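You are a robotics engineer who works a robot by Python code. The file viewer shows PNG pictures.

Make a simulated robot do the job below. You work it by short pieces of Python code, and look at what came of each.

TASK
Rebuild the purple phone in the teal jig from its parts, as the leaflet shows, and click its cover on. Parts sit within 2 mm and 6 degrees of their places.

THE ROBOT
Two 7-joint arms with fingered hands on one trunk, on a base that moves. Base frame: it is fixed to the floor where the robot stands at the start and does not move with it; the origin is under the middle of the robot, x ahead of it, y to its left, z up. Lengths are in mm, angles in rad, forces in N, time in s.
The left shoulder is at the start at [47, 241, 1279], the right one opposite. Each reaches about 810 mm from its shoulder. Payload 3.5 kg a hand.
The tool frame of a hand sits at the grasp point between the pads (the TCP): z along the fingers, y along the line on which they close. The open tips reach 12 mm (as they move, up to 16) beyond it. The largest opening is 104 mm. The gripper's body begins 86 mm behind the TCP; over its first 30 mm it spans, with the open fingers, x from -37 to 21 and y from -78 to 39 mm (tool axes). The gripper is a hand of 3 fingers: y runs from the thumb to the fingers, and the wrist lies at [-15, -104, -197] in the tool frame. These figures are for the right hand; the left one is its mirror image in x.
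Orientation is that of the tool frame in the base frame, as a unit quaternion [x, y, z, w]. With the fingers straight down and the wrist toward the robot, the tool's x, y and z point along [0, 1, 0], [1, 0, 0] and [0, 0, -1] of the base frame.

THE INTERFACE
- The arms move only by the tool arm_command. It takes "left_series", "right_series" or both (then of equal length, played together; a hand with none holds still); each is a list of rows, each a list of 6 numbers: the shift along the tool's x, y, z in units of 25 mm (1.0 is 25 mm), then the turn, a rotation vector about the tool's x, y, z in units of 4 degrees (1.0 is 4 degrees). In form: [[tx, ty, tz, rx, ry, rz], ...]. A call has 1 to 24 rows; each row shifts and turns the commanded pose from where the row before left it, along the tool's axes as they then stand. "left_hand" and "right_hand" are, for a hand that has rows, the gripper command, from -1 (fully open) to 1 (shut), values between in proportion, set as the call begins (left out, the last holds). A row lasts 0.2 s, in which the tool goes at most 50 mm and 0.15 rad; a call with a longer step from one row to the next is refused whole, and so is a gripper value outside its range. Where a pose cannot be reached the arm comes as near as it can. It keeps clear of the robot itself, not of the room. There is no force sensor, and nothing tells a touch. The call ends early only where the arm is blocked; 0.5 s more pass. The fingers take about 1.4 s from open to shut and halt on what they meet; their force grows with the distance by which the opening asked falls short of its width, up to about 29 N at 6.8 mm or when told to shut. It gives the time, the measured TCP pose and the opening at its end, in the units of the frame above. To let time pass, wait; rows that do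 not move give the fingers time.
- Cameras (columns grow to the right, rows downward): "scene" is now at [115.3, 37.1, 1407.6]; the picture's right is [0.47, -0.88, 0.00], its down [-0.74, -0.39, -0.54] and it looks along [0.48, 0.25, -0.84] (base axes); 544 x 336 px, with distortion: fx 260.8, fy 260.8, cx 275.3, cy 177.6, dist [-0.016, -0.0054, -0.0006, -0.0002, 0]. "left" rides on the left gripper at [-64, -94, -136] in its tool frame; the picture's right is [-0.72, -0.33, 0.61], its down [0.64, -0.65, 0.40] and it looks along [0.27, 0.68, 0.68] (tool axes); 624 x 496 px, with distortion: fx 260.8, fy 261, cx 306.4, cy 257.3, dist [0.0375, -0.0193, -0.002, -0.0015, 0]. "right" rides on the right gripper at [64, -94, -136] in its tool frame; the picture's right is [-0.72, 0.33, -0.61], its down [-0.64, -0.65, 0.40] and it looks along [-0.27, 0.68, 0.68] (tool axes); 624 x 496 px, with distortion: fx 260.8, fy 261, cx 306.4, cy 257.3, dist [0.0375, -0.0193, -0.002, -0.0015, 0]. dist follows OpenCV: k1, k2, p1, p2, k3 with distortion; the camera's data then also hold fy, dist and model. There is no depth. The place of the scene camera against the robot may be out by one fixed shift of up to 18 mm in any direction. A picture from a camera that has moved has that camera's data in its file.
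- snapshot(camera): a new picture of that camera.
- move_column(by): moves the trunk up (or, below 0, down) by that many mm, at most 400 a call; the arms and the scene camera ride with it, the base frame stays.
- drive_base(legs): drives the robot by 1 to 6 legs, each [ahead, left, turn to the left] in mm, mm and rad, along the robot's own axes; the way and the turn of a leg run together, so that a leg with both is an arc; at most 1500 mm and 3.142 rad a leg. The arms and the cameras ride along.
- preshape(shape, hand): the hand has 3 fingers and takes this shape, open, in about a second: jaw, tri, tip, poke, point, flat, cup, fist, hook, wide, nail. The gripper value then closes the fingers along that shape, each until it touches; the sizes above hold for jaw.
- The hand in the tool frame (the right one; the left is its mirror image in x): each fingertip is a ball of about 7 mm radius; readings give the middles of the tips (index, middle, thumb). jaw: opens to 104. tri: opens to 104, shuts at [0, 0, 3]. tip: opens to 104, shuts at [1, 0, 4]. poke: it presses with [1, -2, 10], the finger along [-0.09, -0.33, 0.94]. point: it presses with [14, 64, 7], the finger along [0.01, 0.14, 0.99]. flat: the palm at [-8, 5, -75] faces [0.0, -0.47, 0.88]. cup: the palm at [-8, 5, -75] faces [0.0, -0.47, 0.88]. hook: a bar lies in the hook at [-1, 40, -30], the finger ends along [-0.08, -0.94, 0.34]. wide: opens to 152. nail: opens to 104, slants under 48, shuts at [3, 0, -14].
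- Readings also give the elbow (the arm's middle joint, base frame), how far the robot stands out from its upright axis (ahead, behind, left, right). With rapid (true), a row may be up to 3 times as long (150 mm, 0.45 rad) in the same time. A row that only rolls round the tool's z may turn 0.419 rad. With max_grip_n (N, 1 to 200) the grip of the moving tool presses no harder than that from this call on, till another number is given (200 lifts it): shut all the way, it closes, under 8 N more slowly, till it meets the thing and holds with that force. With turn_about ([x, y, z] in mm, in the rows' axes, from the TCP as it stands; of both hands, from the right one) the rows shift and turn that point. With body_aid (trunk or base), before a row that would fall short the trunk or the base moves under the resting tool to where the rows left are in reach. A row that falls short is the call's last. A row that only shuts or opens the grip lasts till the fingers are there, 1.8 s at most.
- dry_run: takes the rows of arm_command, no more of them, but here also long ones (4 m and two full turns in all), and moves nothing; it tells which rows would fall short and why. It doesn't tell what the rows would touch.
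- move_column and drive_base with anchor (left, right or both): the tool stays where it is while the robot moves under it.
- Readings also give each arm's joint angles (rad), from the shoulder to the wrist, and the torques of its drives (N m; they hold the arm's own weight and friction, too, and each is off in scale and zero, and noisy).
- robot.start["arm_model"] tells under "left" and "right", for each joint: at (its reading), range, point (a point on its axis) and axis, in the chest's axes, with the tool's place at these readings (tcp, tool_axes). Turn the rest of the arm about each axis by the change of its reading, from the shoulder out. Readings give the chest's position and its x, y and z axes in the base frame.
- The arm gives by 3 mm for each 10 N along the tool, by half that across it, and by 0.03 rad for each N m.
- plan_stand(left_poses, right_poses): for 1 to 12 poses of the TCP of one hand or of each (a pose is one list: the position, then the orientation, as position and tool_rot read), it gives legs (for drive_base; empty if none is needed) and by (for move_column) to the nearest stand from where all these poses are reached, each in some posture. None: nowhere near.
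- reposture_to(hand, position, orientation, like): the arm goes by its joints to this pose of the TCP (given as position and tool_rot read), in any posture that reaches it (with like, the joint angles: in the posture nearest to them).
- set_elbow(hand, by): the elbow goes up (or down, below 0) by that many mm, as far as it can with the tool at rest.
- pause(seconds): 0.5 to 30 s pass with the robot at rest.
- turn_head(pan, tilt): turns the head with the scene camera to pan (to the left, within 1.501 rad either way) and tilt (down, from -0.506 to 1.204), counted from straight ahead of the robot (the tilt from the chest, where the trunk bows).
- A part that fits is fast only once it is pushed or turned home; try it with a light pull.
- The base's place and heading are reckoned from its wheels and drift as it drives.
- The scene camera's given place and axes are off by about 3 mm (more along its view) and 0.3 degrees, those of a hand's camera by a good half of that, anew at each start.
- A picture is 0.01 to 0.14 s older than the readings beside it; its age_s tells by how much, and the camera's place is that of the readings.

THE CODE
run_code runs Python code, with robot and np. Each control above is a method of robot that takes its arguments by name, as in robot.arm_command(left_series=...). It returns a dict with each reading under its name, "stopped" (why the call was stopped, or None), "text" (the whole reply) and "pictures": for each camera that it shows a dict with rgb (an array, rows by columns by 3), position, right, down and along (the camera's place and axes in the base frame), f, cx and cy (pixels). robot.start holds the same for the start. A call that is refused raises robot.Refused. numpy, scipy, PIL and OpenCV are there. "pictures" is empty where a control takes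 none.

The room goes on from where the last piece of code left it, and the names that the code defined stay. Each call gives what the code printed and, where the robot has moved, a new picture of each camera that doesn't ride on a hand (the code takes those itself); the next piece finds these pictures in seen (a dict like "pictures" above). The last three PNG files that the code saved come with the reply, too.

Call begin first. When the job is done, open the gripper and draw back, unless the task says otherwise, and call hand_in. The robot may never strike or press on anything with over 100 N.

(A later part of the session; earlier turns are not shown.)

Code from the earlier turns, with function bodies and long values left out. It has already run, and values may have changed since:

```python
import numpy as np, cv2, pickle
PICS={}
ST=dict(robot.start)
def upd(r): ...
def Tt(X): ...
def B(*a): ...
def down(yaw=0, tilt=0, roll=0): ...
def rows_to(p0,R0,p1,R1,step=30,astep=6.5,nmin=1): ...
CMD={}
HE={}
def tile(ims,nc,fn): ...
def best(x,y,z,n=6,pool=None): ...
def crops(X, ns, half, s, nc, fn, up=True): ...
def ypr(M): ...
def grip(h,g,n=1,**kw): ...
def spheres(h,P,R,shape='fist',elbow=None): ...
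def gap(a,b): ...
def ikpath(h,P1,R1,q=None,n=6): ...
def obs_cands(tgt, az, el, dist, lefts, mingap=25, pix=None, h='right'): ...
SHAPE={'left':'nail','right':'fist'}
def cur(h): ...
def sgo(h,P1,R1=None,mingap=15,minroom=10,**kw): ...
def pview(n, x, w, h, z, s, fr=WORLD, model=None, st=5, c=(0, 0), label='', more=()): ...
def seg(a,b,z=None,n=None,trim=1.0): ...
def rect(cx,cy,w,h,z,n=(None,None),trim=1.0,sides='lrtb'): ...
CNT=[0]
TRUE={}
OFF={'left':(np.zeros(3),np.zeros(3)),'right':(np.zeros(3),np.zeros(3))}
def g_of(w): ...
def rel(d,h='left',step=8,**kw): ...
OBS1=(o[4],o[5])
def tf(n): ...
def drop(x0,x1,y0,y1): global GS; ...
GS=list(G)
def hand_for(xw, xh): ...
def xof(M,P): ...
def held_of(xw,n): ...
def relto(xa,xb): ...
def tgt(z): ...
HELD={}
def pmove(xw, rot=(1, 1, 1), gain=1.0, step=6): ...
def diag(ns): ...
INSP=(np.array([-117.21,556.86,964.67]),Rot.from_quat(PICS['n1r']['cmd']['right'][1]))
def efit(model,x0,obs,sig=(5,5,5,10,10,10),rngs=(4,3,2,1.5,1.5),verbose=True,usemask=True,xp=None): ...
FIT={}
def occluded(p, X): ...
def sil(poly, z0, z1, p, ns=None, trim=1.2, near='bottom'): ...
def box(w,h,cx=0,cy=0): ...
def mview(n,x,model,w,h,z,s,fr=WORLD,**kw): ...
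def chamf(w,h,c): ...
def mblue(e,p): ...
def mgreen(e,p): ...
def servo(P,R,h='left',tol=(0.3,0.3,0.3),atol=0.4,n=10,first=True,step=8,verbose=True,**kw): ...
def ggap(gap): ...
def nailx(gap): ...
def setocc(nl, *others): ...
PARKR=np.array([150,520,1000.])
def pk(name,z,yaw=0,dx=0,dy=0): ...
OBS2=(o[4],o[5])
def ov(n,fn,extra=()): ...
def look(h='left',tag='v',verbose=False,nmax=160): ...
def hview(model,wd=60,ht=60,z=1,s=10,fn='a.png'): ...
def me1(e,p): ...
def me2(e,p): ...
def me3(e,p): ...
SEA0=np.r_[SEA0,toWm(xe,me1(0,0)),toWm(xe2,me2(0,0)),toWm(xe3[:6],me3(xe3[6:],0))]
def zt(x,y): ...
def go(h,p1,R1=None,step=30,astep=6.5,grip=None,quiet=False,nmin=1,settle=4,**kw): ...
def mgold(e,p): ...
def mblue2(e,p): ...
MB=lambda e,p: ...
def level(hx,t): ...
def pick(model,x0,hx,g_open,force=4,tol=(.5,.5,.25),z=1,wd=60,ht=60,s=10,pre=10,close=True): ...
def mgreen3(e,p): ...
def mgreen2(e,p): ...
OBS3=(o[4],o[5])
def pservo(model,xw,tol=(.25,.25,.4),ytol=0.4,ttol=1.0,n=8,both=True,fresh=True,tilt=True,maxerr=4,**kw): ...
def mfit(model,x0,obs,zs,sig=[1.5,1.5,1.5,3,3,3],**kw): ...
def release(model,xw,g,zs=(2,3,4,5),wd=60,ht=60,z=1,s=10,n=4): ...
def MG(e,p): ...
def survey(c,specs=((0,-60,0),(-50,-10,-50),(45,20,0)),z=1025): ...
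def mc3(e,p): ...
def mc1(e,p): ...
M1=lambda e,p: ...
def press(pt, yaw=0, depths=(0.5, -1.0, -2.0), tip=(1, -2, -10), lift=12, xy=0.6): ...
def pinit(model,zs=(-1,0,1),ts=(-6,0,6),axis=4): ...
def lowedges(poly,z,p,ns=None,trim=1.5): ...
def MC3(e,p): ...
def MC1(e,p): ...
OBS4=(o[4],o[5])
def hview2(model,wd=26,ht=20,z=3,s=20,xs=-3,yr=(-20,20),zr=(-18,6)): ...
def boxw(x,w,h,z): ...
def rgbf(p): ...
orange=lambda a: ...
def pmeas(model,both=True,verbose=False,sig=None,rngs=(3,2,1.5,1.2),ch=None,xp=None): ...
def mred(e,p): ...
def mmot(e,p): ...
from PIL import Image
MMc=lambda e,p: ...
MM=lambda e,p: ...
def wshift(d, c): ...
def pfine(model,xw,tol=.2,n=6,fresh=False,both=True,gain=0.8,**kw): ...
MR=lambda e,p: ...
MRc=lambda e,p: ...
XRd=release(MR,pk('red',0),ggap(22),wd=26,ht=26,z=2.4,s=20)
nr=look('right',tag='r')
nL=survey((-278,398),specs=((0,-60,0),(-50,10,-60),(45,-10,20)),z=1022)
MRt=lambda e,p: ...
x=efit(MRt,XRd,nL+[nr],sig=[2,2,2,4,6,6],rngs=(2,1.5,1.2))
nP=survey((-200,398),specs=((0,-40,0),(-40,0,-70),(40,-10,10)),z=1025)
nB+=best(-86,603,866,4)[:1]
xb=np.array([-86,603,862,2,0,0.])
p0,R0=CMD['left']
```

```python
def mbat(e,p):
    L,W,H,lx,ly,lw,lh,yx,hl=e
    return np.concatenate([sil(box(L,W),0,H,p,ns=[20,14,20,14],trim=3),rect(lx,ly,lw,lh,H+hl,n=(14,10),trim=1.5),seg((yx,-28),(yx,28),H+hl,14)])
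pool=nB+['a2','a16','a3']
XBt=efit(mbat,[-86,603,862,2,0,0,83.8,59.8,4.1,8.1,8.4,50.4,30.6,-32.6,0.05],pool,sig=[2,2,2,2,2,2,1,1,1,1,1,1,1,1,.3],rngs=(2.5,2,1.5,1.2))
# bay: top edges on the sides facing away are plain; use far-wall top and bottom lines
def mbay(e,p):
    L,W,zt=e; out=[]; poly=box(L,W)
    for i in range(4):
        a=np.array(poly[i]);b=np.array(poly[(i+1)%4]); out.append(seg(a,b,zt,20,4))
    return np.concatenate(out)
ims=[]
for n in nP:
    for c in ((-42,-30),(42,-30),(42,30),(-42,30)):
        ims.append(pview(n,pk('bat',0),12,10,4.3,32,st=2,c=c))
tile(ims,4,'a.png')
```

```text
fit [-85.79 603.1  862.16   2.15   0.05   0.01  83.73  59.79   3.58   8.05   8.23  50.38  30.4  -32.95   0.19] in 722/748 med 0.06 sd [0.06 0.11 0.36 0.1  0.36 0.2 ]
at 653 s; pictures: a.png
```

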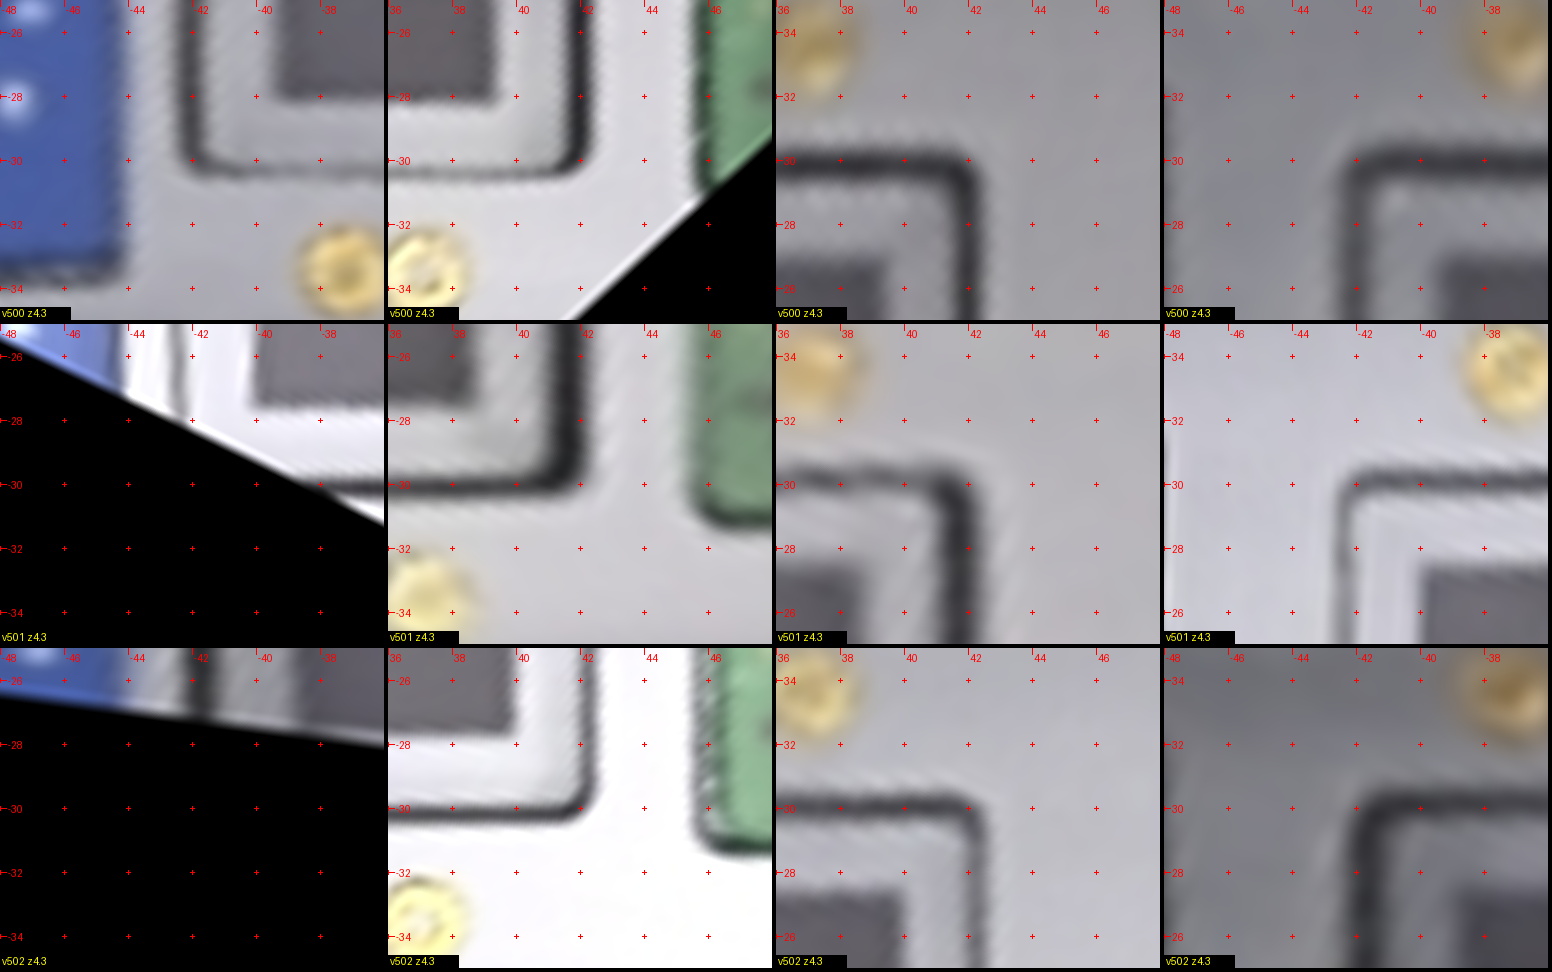

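```python
drop(-132,-40,568,637)
EB=XBt[6:].copy(); EB[2]=3.9; EB[8]=0.05
MB=lambda e,p:mbat(EB,p)
xb=efit(MB,XBt[:6]-[0,0,.2,0,0,0],pool,sig=[2,2,2,2,2,2],rngs=(1.5,1.2))
sgo('left',(-86,590,935),down(-88))
upd(robot.preshape(shape='jaw',hand='left')); SHAPE['left']='jaw'
grip('left',g_of(93),4); print(ST['left_grip_width'],ST['left_fingertips'])
hx=np.array([-1.2,0,-6.2,90,0,0]); P,Rr=hand_for(xb,hx); print(P,ypr(Rr.as_matrix()))
go('left',P+[0,0,30],Rr)
pick(MB,xb,hx,g_of(93),wd=120,ht=80,z=3.9,s=8,pre=14,close=False)
```

```text
fit [-85.79 603.13 861.94   2.13  -0.14   0.03] in 720/749 med 0.08 sd [0.03 0.06 0.11 0.08 0.16 0.15]
left at [-85.9 587.8 934.3] err [ 0.1 -2.2 -0.7] rot err [-0.25  0.95  0.17] w 0.1
95.2 [[-5.4, 53.2, 4.3], [10.4, 52.9, 4.2], [-0.6, -53.9, 3.4]]
[-85.74 601.95 868.14] [-87.87   0.03  -0.14]
left at [-83.7 599.5 898.9] err [ 2.  -2.5  0.8] rot err [-0.1   0.92  0.04] w 95.2
v506 it 1 err [-0.29  0.42 -0.31] [ 0.07 -0.14  0.14] n 43
v515 it 8 err [ 0.65 -0.19 -0.47] [ 0.04 -0.15  0.12] n 33
fit [-85.8  603.1  861.94   2.14  -0.14   0.03] in 72/76 med 0.11 sd [0.13 0.1  0.01 0.25 0.01 0.01]
before closing [-1.39 -0.67 -5.73 89.89 -0.04  0.15] 95.2 [[-6.4, 51.9, 6.0], [10.4, 52.9, 4.2], [-0.6, -53.9, 3.4]]
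at 671 s; pictures: scene, a.png
```

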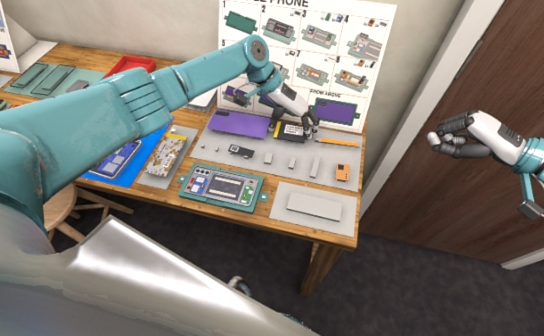

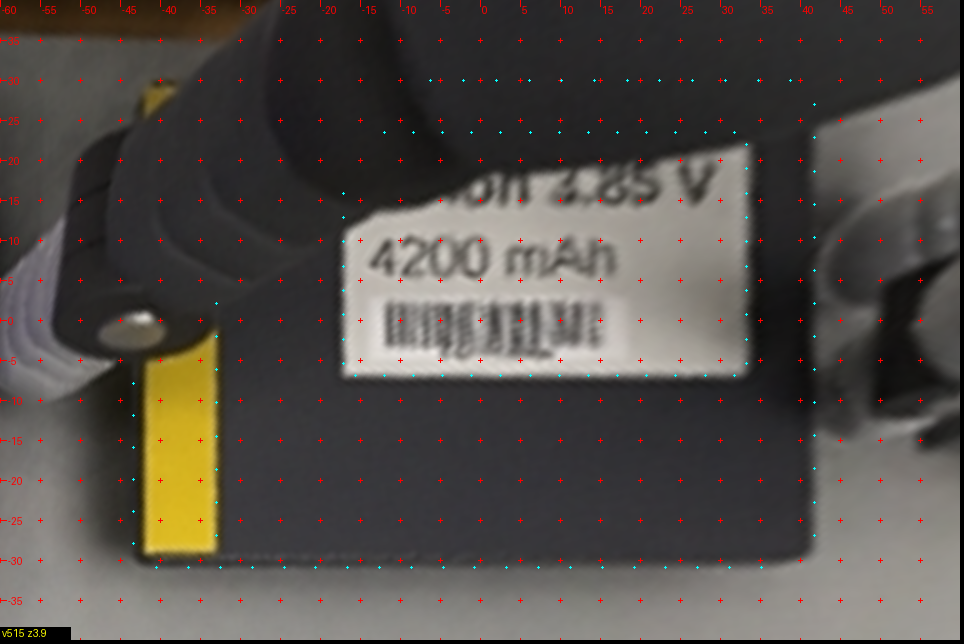

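```python
grip('left',g_of(86),3); print(ST['left_grip_width'],ST['left_fingertips'])
n=look(); setocc(n); x=efit(MB,xb,[n],usemask=False,sig=[2,2,.01,3,.01,.01],rngs=(2,1.5,1.2)); print(held_of(x,n))
```

```text
88.5 [[-6.4, 51.9, 6.0], [11.1, 49.9, 4.3], [0.0, -47.7, 3.9]]
fit [-83.63 603.33 861.94   2.52  -0.14   0.03] in 72/75 med 0.12 sd [0.13 0.11 0.01 0.26 0.01 0.01]
[-1.55  1.67 -5.65 90.27 -0.03  0.14]
at 672 s; pictures: scene
```

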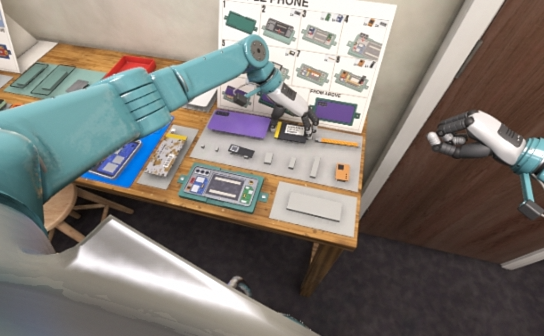

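```python
grip('left',g_of(94),3); print(ST['left_grip_width'],ST['left_fingertips'])
rel((0,0,20),step=5); print(ST['left_grip_width'],ST['left_fingertips'])
for w_ in (80,70,84,92):
    grip('left',g_of(w_),4); print(w_,ST['left_grip_width'],ST['left_fingertips'])
n=look(); xb=efit(MB,x,[n],sig=[2,2,.01,3,.01,.01],rngs=(2,1.5,1.2))
Image.fromarray(PICS[n]['rgb']).resize((1248,992),Image.BICUBIC).save('a.png')
```

```text
96.5 [[-6.5, 49.3, 6.0], [10.5, 54.1, 4.1], [-0.2, -54.8, 3.2]]
94.5 [[-6.5, 49.3, 6.0], [10.5, 54.1, 4.1], [0.4, -55.4, 2.6]]
80 79.7 [[-5.4, 46.3, 3.9], [10.8, 46.6, 4.6], [-0.1, -48.1, 2.8]]
70 69.6 [[-5.6, 41.9, 4.6], [10.5, 42.0, 4.0], [0.4, -41.8, 3.0]]
84 84.4 [[-6.1, 48.5, 4.7], [11.2, 49.0, 4.1], [-0.1, -49.6, 3.4]]
92 92.3 [[-6.1, 53.2, 4.1], [11.6, 53.5, 4.0], [-0.1, -53.5, 3.7]]
fit [-84.83 603.53 861.94   2.39  -0.14   0.03] in 25/27 med 0.06 sd [0.23 0.14 0.01 0.32 0.01 0.01]
at 680 s; pictures: scene, a.png
```

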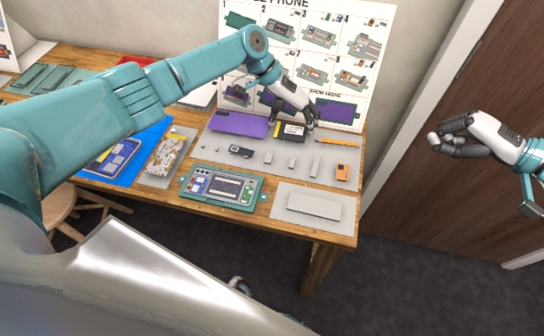

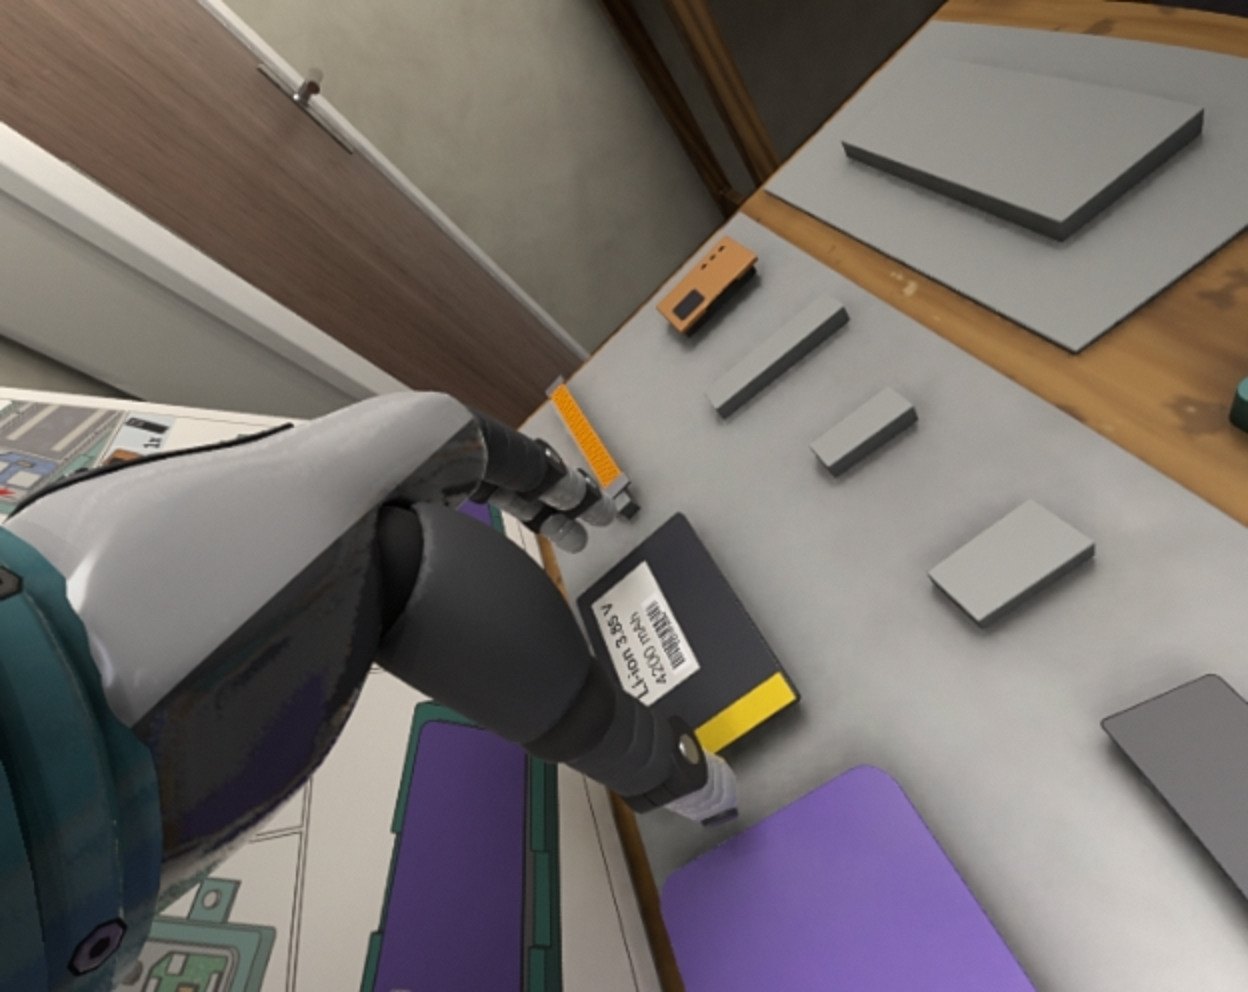

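```python
bs=best(-20,600,862,3); print(bs)
x0=np.array([-15,600,861.8,0,0,0.])
tile([pview(k,x0,70,40,0,11) for k in bs+[n]],2,'a.png')
```

```text
['a2', 'a3', 'a4']
at 680 s; pictures: a.png
```

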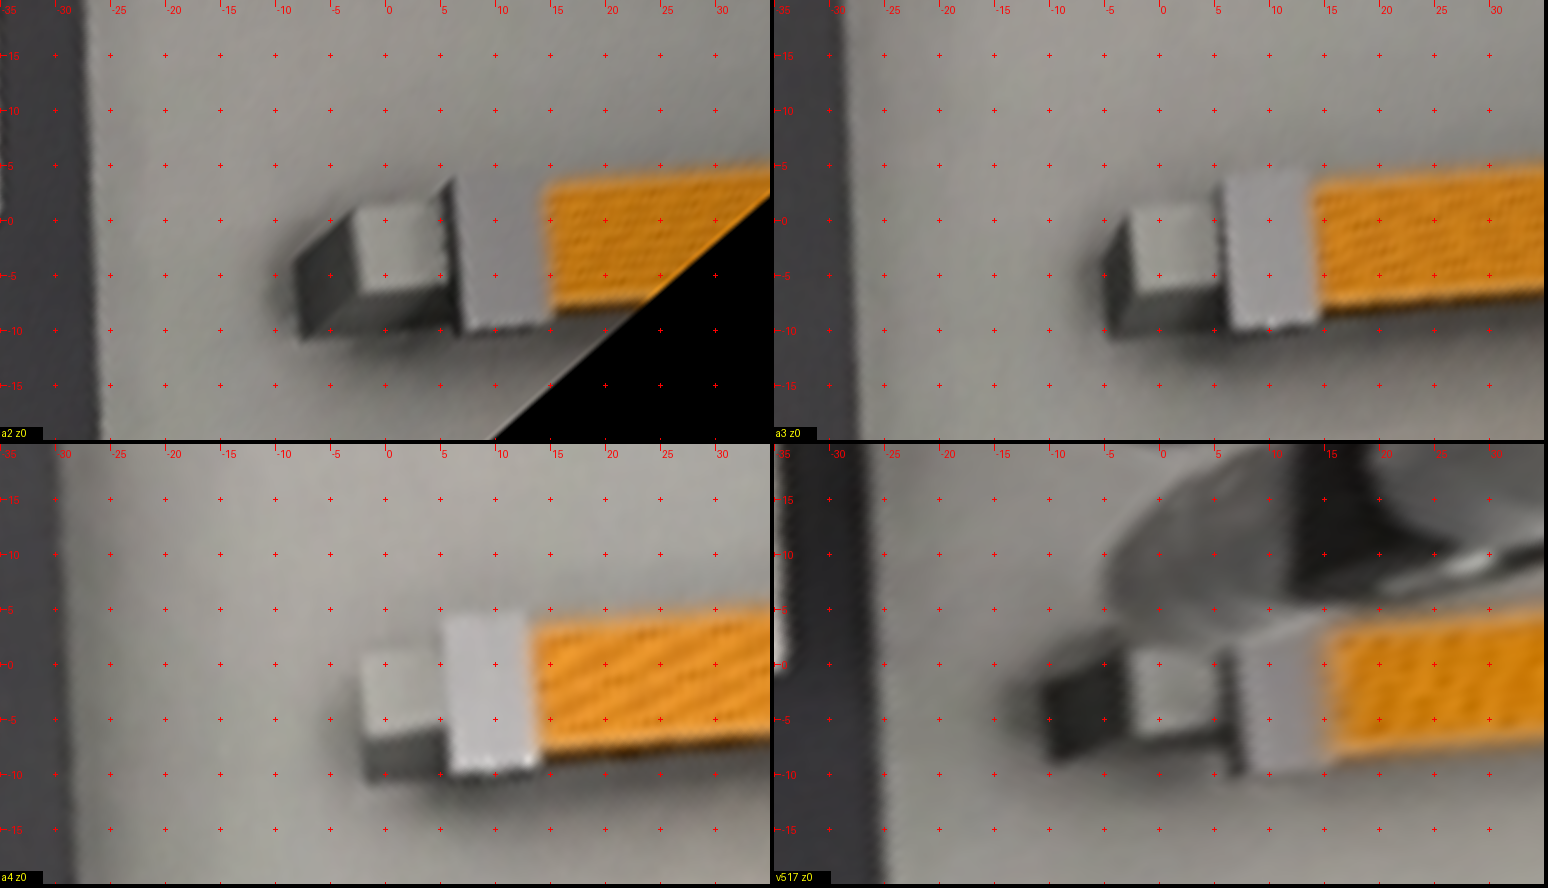

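```python
hx=np.array([-1.2,0,-6.4,90,0,0]); P,Rr=hand_for(xb,hx)
for dz in (14,9,6,3):
    n=servo(P+[0,0,dz],Rr,tol=(.8,.8,.9),n=1,verbose=False); print(dz,Tt(TRUE['left'][0])-P,ST['left_grip_width'],ST['left_fingertips'])
n=servo(P,Rr,tol=(.6,.6,.35),n=4,step=3); print(ST['left_grip_width'],ST['left_fingertips'])
setocc(n); xb=efit(MB,xb,[n],usemask=False,sig=[2,2,.01,3,.01,.01],rngs=(2,1.5,1.2)); HELD['x']=held_of(xb,n); print(HELD['x'])
```

```text
14 [ 0.07 -0.29 14.15] 92.3 [[-6.1, 53.2, 4.1], [11.6, 53.5, 4.0], [-0.1, -53.5, 3.7]]
9 [ 0.28 -0.14  9.11] 92.3 [[-6.1, 53.2, 4.1], [11.6, 53.5, 4.0], [-0.1, -53.5, 3.7]]
6 [-0.72 -0.39  6.14] 92.3 [[-6.1, 53.2, 4.1], [11.6, 53.5, 4.0], [-0.1, -53.5, 3.7]]
3 [ 0.12 -0.25  3.16] 92.3 [[-6.1, 53.2, 4.1], [11.6, 53.5, 4.0], [-0.1, -53.5, 3.7]]
v523 it 0 err [ 0.1  -0.35  0.17] [ 0.02 -0.15  0.16] n 34
92.3 [[-6.1, 53.2, 4.1], [11.6, 53.5, 4.0], [-0.1, -53.5, 3.7]]
fit [-84.67 603.48 861.94   2.26  -0.14   0.03] in 51/73 med 0.18 sd [0.19 0.1  0.01 0.28 0.01 0.01]
[-1.49  0.06 -6.57 89.71 -0.01  0.15]
at 687 s; pictures: scene
```

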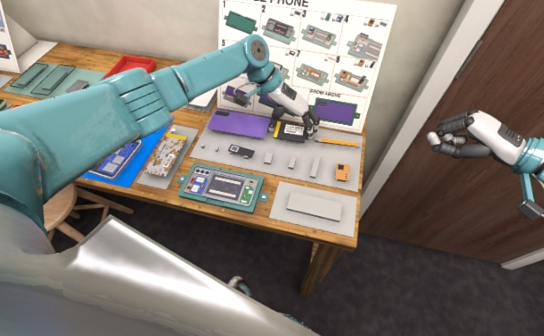

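```python
grip('left',1.0,1,max_grip_n=8); grip('left',None,3); print(ST['left_grip_width'],ST['left_fingertips'])
def mbat2(e,p):
    L,W,H,lx,ly,lw,lh,yx,hl=EB
    m=np.concatenate([sil(box(L,W),0,H,p,ns=[24,16,24,0],trim=3),rect(lx,ly,lw,lh,H+hl,n=(16,12),trim=1.5),seg((yx,-28),(yx,28),H+hl,18),seg((-41.7,-28),(-41.7,28),H+hl,18)])
    return m
w=pmeas(mbat2,both=False,verbose=True,sig=[2,2,1,3,2,2]); print(w)
im0=mview(HELD['n'][0],HELD['x'],mbat2,110,76,3.9,7,tf(HELD['n'][0]))
rel((0,0,12),step=4)
w=pmeas(mbat2,both=False,verbose=True,sig=[2,2,1,3,2,2]); print(w,ST['left_grip_width'],ST['left_fingertips'])
tile([im0,mview(HELD['n'][0],HELD['x'],mbat2,110,76,3.9,7,tf(HELD['n'][0]))],2,'a.png')
```

```text
82.0 [[-5.7, 46.7, 3.5], [11.3, 47.0, 3.6], [-0.2, -47.9, 2.5]]
fit [-1.5  -0.4  -6.78 89.7   0.43 -0.03] in 89/94 med 0.09 sd [0.27 0.47 0.7  0.25 0.7  0.48]
[-85.12 603.55 861.8    2.25   0.31  -0.15]
fit [-1.51 -0.35 -6.94 89.63  0.61 -0.07] in 87/93 med 0.11 sd [0.28 0.47 0.72 0.26 0.75 0.5 ]
[-84.72 603.49 873.59   2.19   0.52  -0.19] 82.0 [[-5.7, 46.7, 3.5], [11.3, 47.0, 3.6], [-0.2, -47.9, 2.5]]
at 691 s; pictures: scene, a.png
```

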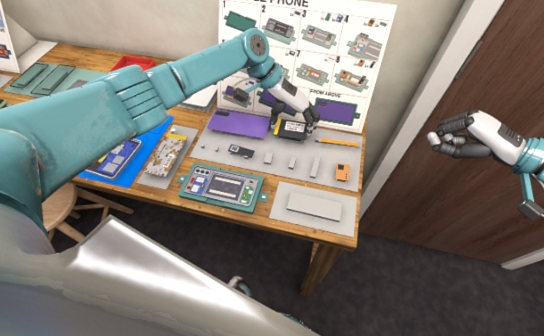

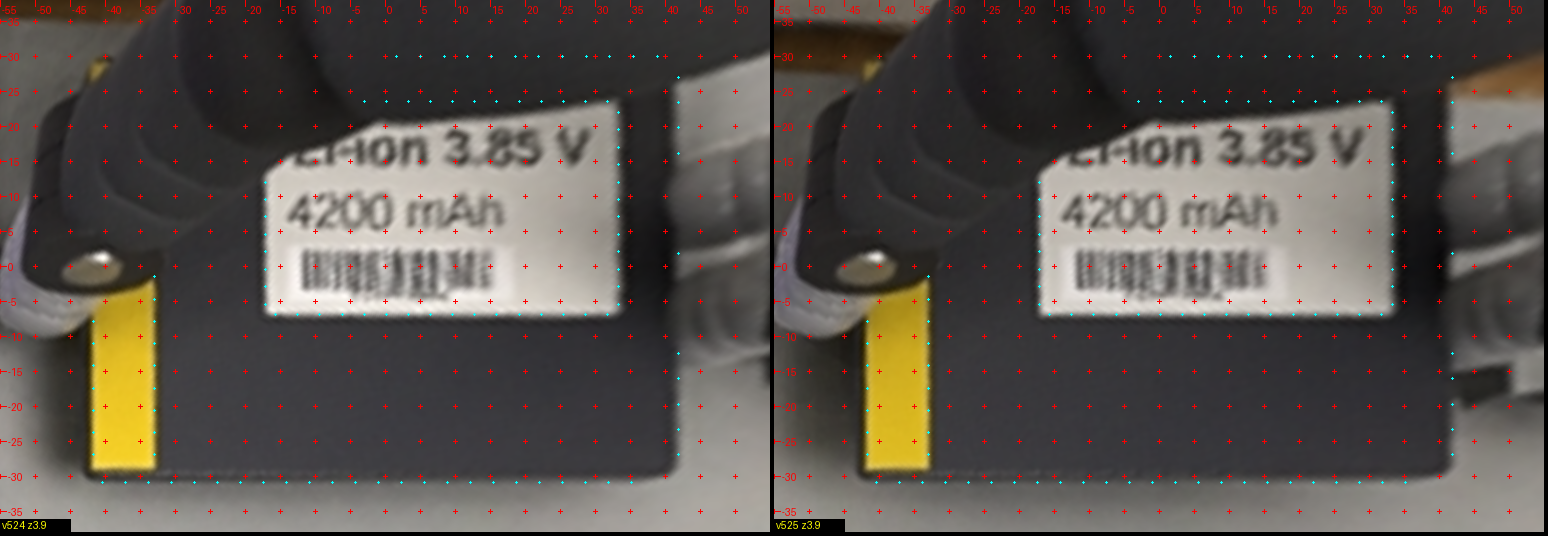

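```python
SEA=SEA0
print([np.round(Tt(f['X']),0) for f in GS if -245<Tt(f['X'])[0]<-154 and 366<Tt(f['X'])[1]<432])
rel((0,0,25),step=8)
P,Rr=hand_for(pk('bat',40),HELD['x']); sgo('left',P,Rr,step=20,minroom=0)
P,Rr=hand_for(pk('bat',22),HELD['x']); go('left',P-OFF['left'][0],Rr,step=6)
L_=spheres('left',B(P-[0,0,14]),Rr,'jaw',np.array(ST['left_elbow']))
for nm,O in (('1',OBS1),('2',OBS2),('3',OBS3),('4',OBS4)):
    print(nm,Tt(B(O[0])+O[1].apply(HE['right'][0])),gap(spheres('right',B(O[0]),O[1]),L_))
n=look(); Image.fromarray(PICS[n]['rgb']).resize((1248,992),Image.BICUBIC).save('a.png'); print(PICS[n]['nreg'],ST['left_grip_width'])
```

```text
[]
left at [-200.   397.5  906.6] err [-0.7  0.3  1.7] rot err [-0.35  0.62  0.19] w 82.2
left at [-200.3  398.4  889.1] err [-1.5 -1.8  2.2] rot err [0.13 0.79 0.07] w 82.2
1 [-17.47 400.   980.  ] 49.877937186912845
2 [-49.9  333.7  966.43] -4.308382150224354
3 [ 39.26 391.   951.52] 81.50393288868248
4 [-64.87 375.   943.66] 14.486725181449515
66 82.2
at 697 s; pictures: scene, a.png
```

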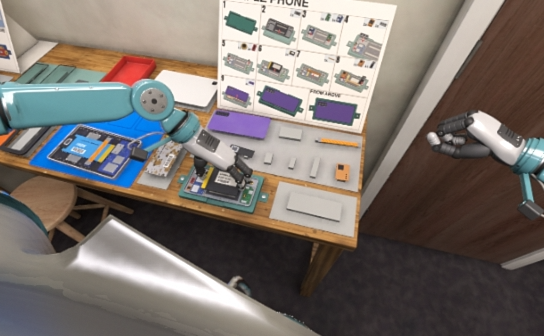

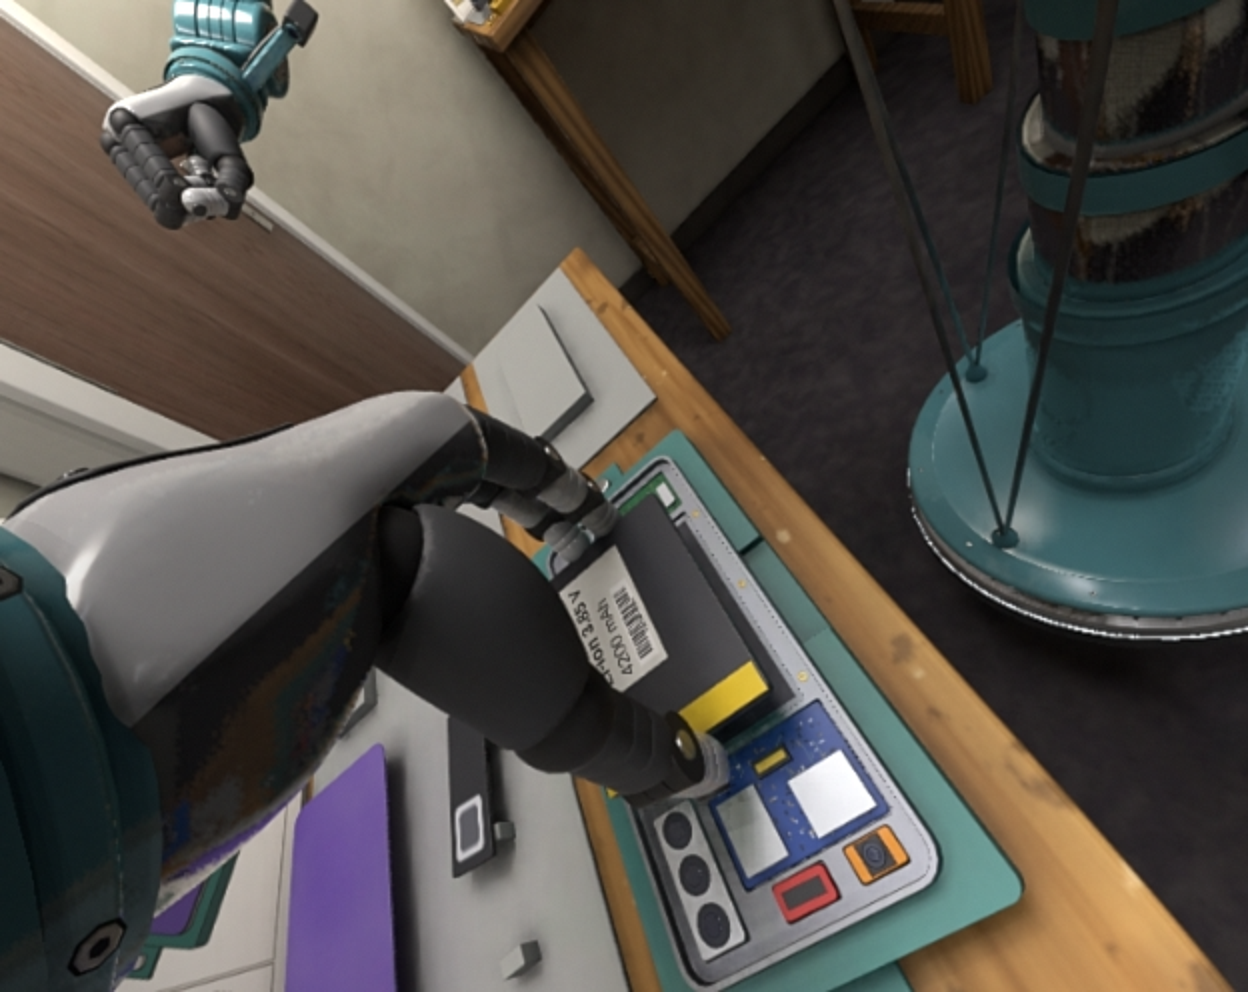

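```python
sgo('right',(20,520,980),OBS1[1]); sgo('right',OBS1[0],OBS1[1])
def mbat2(e,p):
    L,W,H,lx,ly,lw,lh,yx,hl=EB
    return np.concatenate([sil(box(L,W),0,H,p,ns=[24,20,24,0],trim=3),rect(lx,ly,lw,lh,H+hl,n=(16,12),trim=1.5),seg((yx,-28),(yx,28),H+hl,18),seg((-41.7,-28),(-41.7,28),H+hl,18)])
KW=dict(sig=[1.5,1.5,1.5,2,2,2],rngs=(2,1.5,1.2))
w=pservo(mbat2,pk('bat',13),tol=(.5,.5,.9),ytol=0.4,ttol=0.6,n=4,maxerr=12,**KW); print(FIT['sd'],ST['left_fingertips'],[PICS[k]['nreg'] for k in HELD['n']])
hview(mbat2,110,80,3.9,7)
```

```text
right at [ 21.5 519.8 981. ] err [ 1.5 -0.2  1. ] rot err [-0.07 -0.29 -0.16] w 0.0
right at [-136.8  527.8  951.6] err [-0.2  0.9 -0.3] rot err [-0.07 -0.29 -0.16] w 0.0
v527 err [-1.35  0.73 11.1 ] rot [0.03 1.02 0.31] held [-1.31 -0.94 -6.6  89.81  0.54  0.11] q 126/150 offz 1.8
v529 err [0.06 0.45 0.34] rot [-0.16 -0.15 -0.1 ] held [-1.39 -0.79 -6.86 89.9   0.73  0.03] q 110/143 offz 1.3
[0.08 0.17 0.22 0.19 0.47 0.33] [[-5.7, 46.7, 3.5], [11.3, 47.0, 3.6], [0.2, -48.1, 3.2]] [65, 80]
at 703 s; pictures: scene, a.png
```

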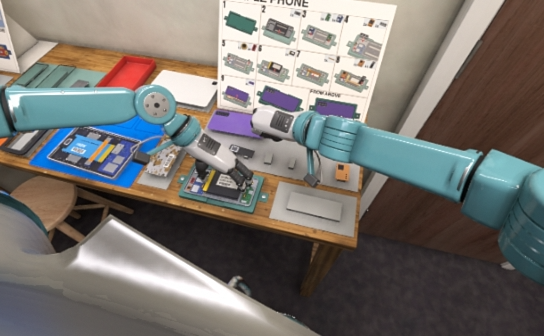

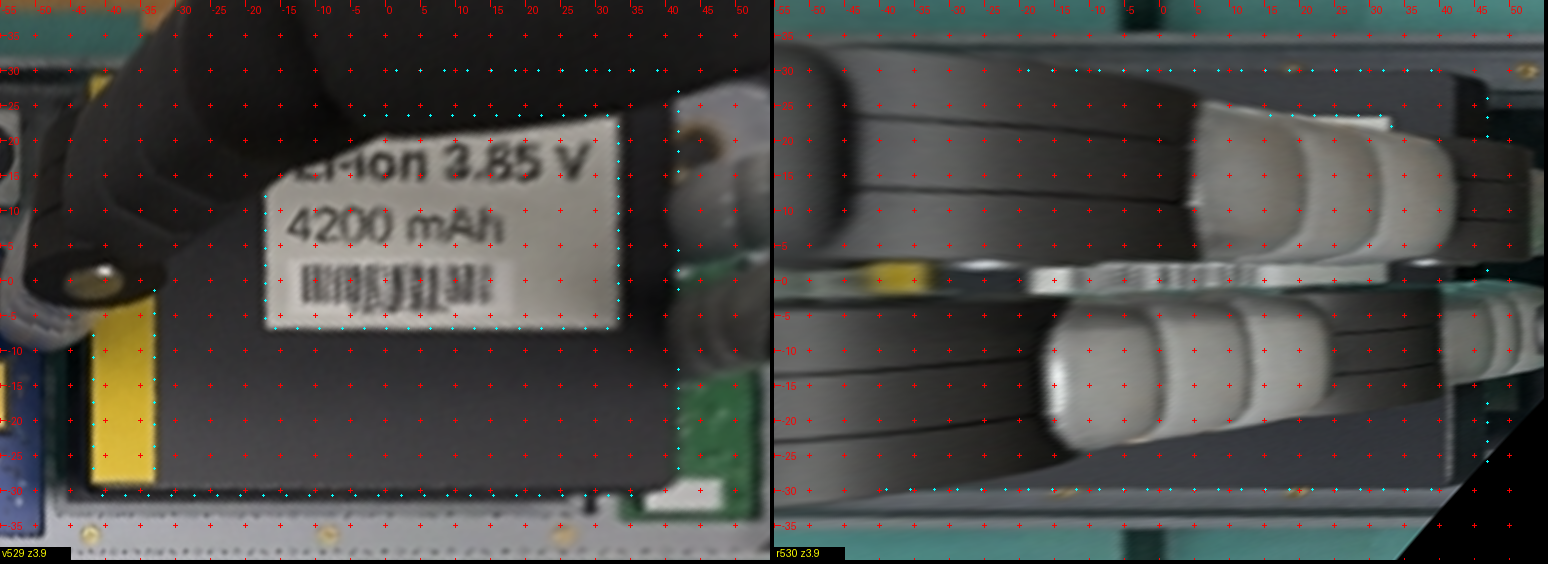

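```python
tg=pk('bat',10)[:3]+[15,-10,0]
L_=cur('left')
for az,el,d in ((-30,28,200),(-45,28,200),(-60,28,200)):
    c=obs_cands(tg,az,el,d,[L_],mingap=25); print(az,[(o[0],o[1],o[2],o[3],np.round(o[4])) for o in c[:3]])
    if az==-45: cc=c
    if az==-30: cc0=c
```

```text
-30 []
-45 []
-60 []
at 703 s; pictures: none, as the robot has not moved
```

```python
CC={}
for az,el,d in ((-20,28,220),(-25,20,230),(-30,35,240),(25,28,210),(40,30,210)):
    c=obs_cands(tg,az,el,d,[L_],mingap=22); CC[az]=c; print(az,[(o[0],o[1],o[2],o[3],np.round(o[4])) for o in c[:3]])
```

```text
-20 [(36, 27, 50, (100, 250), array([-97., 465., 932.])), (50, 42, 31, (100, 250), array([-84., 465., 908.])), (68, 26, 29, (120, 380), array([-112.,  455.,  935.]))]
-25 [(56, 52, 18, (100, 250), array([-64., 450., 900.]))]
-30 [(20, 24, 109, (120, 380), array([-168.,  377.,  998.])), (50, 62, 24, (200, 110), array([-27., 424., 891.])), (62, 27, 78, (120, 380), array([-103.,  436.,  960.]))]
25 []
40 []
at 703 s; pictures: none, as the robot has not moved
```

```python
o=CC[-20][1]; OBS5=(o[4],o[5])
sgo('right',(-70,500,960),OBS1[1]); sgo('right',OBS5[0]+[20,0,25],OBS5[1]); sgo('right',OBS5[0],OBS5[1])
w=pmeas(mbat2,True,verbose=True,**KW); print(relto(pk('bat',0),w),[PICS[k]['nreg'] for k in HELD['n']])
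hview(mbat2,110,80,3.9,7)
```

```text
right at [-70.3 498.7 959.8] err [-0.3 -1.3 -0.2] rot err [-0.07 -0.29 -0.16] w 0.0
right at [-62.9 466.4 933.3] err [0.9 1.4 0.3] rot err [-0.06 -0.22  0.14] w 0.0
right at [-83.8 465.3 909.3] err [0.  0.3 1.3] rot err [-0.06 -0.22  0.14] w 0.0
fit [-1.27 -0.97 -6.56 89.79  0.49  0.1 ] in 144/166 med 0.13 sd [0.13 0.11 0.13 0.18 0.45 0.2 ]
[-0.17  0.61 13.64 -0.21 -0.38 -0.06] [61, 47]
at 708 s; pictures: scene, a.png
```

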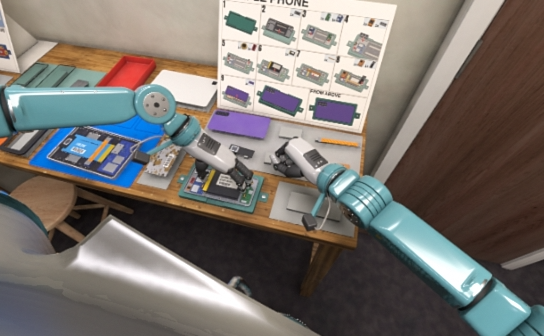

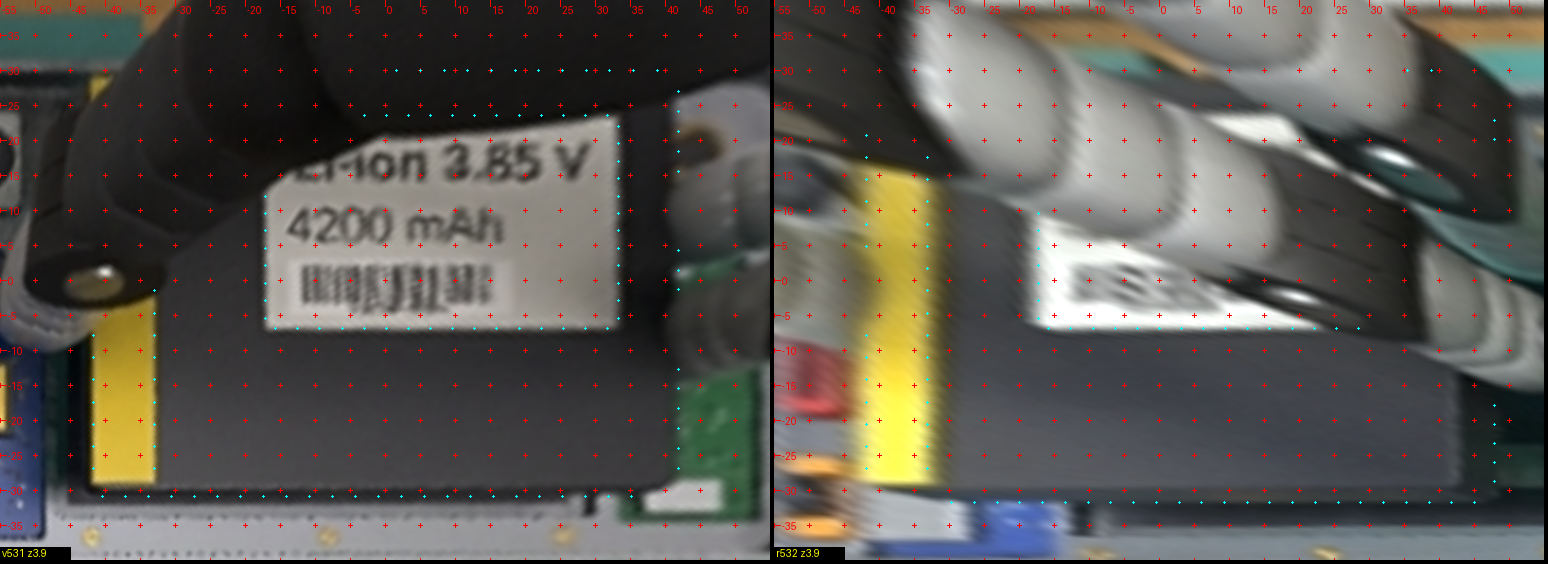

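```python
KW=dict(xp=HELD['x'].copy(),sig=[1,1,1,1.5,1.5,1.5],rngs=(1.6,1.2))
xw=pk('bat',9.1,dx=-0.05)
w=pservo(mbat2,xw,tol=(.2,.2,.5),ytol=0.2,ttol=0.6,n=12,maxerr=6,fresh=False,**KW); print(HELD['ok'],ST['left_fingertips'])
hview(mbat2,110,80,3.9,7)
```

```text
v531 err [-0.12  0.61  4.54] rot [-0.38 -0.06 -0.21] held [-1.27 -0.97 -6.56 89.79  0.49  0.1 ] q 144/166 offz 1.3
v533 err [-0.01  0.03  1.09] rot [ 0.35 -0.23 -0.06] held [-1.32 -1.03 -6.53 89.92  1.12  0.15] q 160/173 offz 1.9
v535 err [0.25 0.13 0.73] rot [ 1.24 -0.49  0.26] held [-1.26 -1.04 -6.52 89.78  1.4   0.01] q 160/176 offz 2.1
v537 err [-0.06  0.28  1.39] rot [-0.44 -0.25 -0.16] held [-1.15 -1.09 -6.36 89.92  1.25 -0.01] q 157/173 offz 3.0
v539 err [0.49 0.07 0.96] rot [ 0.26 -0.46 -0.04] held [-1.28 -1.18 -6.37 89.96  1.83 -0.07] q 157/172 offz 3.8
v541 err [0.24 0.19 1.12] rot [ 0.51 -0.16 -0.08] held [-1.27 -1.08 -6.37 89.88  2.09 -0.07] q 162/175 offz 4.5
v543 err [0.34 0.26 0.72] rot [ 0.89 -0.52 -0.11] held [-1.27 -1.08 -6.37 89.87  2.26 -0.16] q 155/171 offz 4.7
v545 err [0.31 0.15 1.24] rot [ 0.4  -0.03  0.02] held [-1.33 -1.03 -6.36 89.91  2.66 -0.13] q 156/170 offz 5.6
v547 err [0.36 0.25 0.86] rot [ 0.79 -0.36 -0.03] held [-1.3  -1.06 -6.3  89.82  2.99 -0.21] q 152/167 offz 6.3
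v549 err [0.59 0.38 1.08] rot [ 0.5  -0.27 -0.03] held [-1.24 -1.09 -6.26 89.77  3.03 -0.36] q 156/171 offz 7.0
v551 err [0.47 0.52 0.94] rot [ 0.51 -0.53 -0.14] held [-1.14 -1.08 -6.2  89.7   2.99 -0.49] q 147/168 offz 7.4
v553 err [0.25 0.37 0.62] rot [ 0.9  -0.64 -0.11] held [-1.26 -0.99 -6.23 89.69  3.24 -0.46] q 143/168 offz 7.6
v555 err [0.61 0.27 0.85] rot [ 0.64 -0.43  0.05] held [-1.33 -1.02 -6.25 89.76  3.71 -0.5 ] q 145/169 offz 8.2
False [[-5.7, 46.7, 3.5], [11.0, 47.1, 2.6], [0.2, -48.1, 3.2]]
at 717 s; pictures: scene, a.png
```

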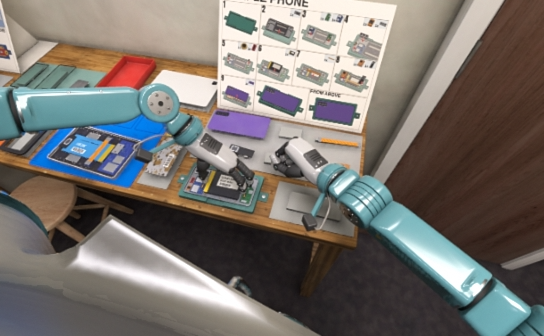

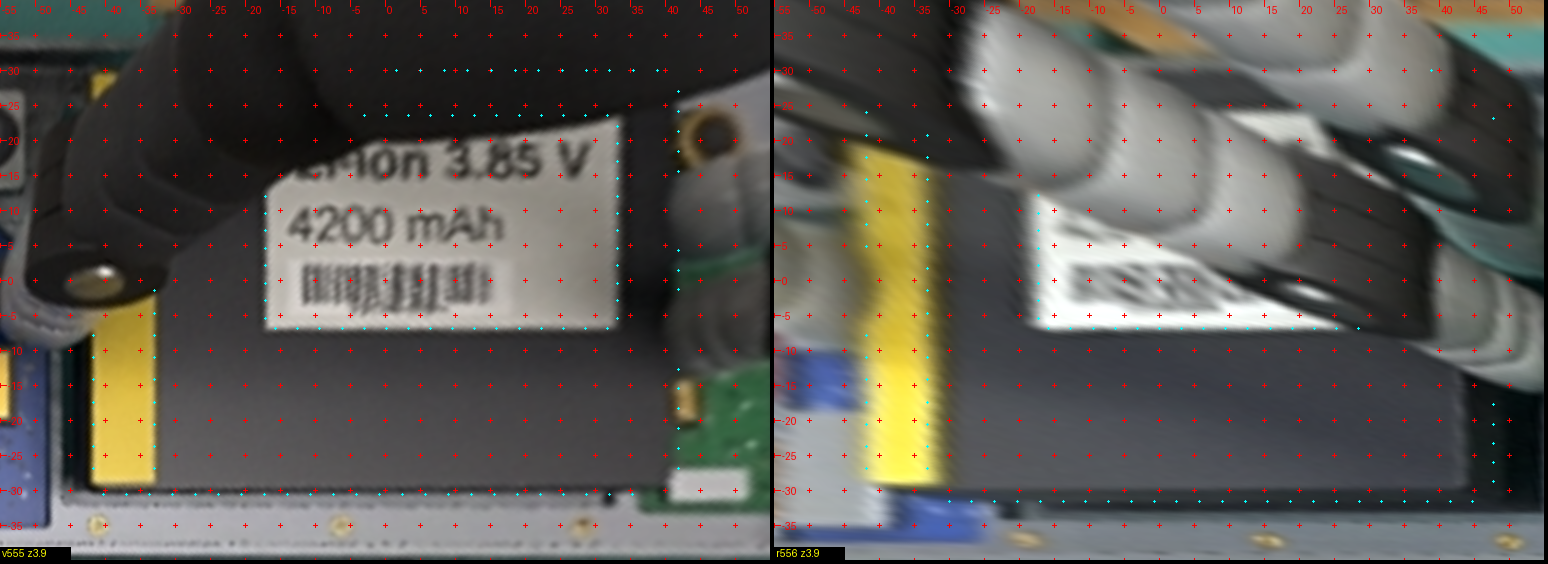

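```python
src=open('libL.py').read().split('def mfit')[0]
src=src.replace("dprev=np.zeros(3); HELD['ok']=False","dprev=np.zeros(3); HELD['ok']=False; oz=[]")
src=src.replace("        if i==n: break\n","        oz.append(OFF['left'][0][2])\n        if oz[-1]>min(oz)+2.0: print('contact, stop'); break\n        if i==n: break\n")
open('libO.py','w').write(src); exec(src)
rel((0,0,9),step=3)
KW['xp']=None
w=pmeas(mbat2,True,verbose=True,**KW); print(relto(pk('bat',0),w),OFF['left'][0],ST['left_fingertips'])
KW['xp']=HELD['x'].copy()
xw=pk('bat',11.2,dx=-0.05)
w=pservo(mbat2,xw,tol=(.2,.2,.7),ytol=0.2,ttol=0.7,n=10,maxerr=6,fresh=False,**KW); print(HELD['ok'],ST['left_fingertips'])
hview(mbat2,110,80,3.9,7)
```

```text
fit [-1.24 -0.99 -6.54 89.91  0.89  0.17] in 152/177 med 0.16 sd [0.11 0.11 0.14 0.19 0.47 0.2 ]
[-2.79 -1.64 11.65  0.08 -2.89  1.66] [-1.89 -2.15  1.15] [[-5.7, 46.7, 3.5], [10.8, 46.7, 3.7], [0.2, -48.1, 3.2]]
v557 err [-2.74 -1.64  0.45] rot [-2.89  1.65  0.08] held [-1.24 -0.99 -6.54 89.91  0.89  0.17] q 152/177 offz 1.1
v559 err [-0.7   0.31  0.97] rot [-1.08  0.52  0.13] held [-1.15 -1.12 -6.55 89.96  0.21  0.26] q 142/180 offz 1.9
v561 err [ 0.83 -0.09 -0.34] rot [-0.41  0.11  0.12] held [-1.2  -1.05 -6.66 89.93  0.27  0.23] q 162/175 offz 1.3
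v563 err [-0.18 -0.34  0.56] rot [-0.39  0.09  0.12] held [-1.23 -1.03 -6.68 89.95  0.3   0.2 ] q 158/174 offz 2.0
v565 err [-0.21 -0.3  -0.66] rot [-0.27  0.13  0.13] held [-1.26 -1.04 -6.67 89.95  0.41  0.25] q 160/175 offz 1.1
v567 err [-0.3  -0.02 -0.7 ] rot [ 0.49  0.19 -0.32] held [-1.57 -1.11 -6.72 89.5   1.18  0.3 ] q 152/169 offz 0.7
v569 err [0.94 0.1  0.56] rot [ 0.29  0.2  -0.24] held [-1.33 -1.03 -6.36 89.58  0.87  0.83] q 147/174 offz 1.2
v571 err [-0.31 -0.17  0.19] rot [0.28 0.83 0.28] held [-1.33 -1.05 -6.26 89.63  0.95  0.95] q 159/176 offz 1.1
v573 err [ 0.11 -0.32  0.01] rot [ 0.03  0.25 -0.12] held [-1.35 -1.03 -6.37 89.75  1.07  0.99] q 161/175 offz 1.1
v575 err [-0.21  0.21 -0.17] rot [-0.21  0.04  0.29] held [-0.92 -1.11 -6.37 90.16  0.87  0.77] q 162/174 offz 0.9
v577 err [ 0.11  0.48 -0.23] rot [-0.09 -0.44  0.29] held [-0.97 -1.13 -6.37 90.14  0.82  0.79] q 143/175 offz 0.8
False [[-5.6, 46.4, 4.6], [11.3, 46.3, 4.2], [-1.0, -47.5, 1.8]]
at 725 s; pictures: scene, a.png
```

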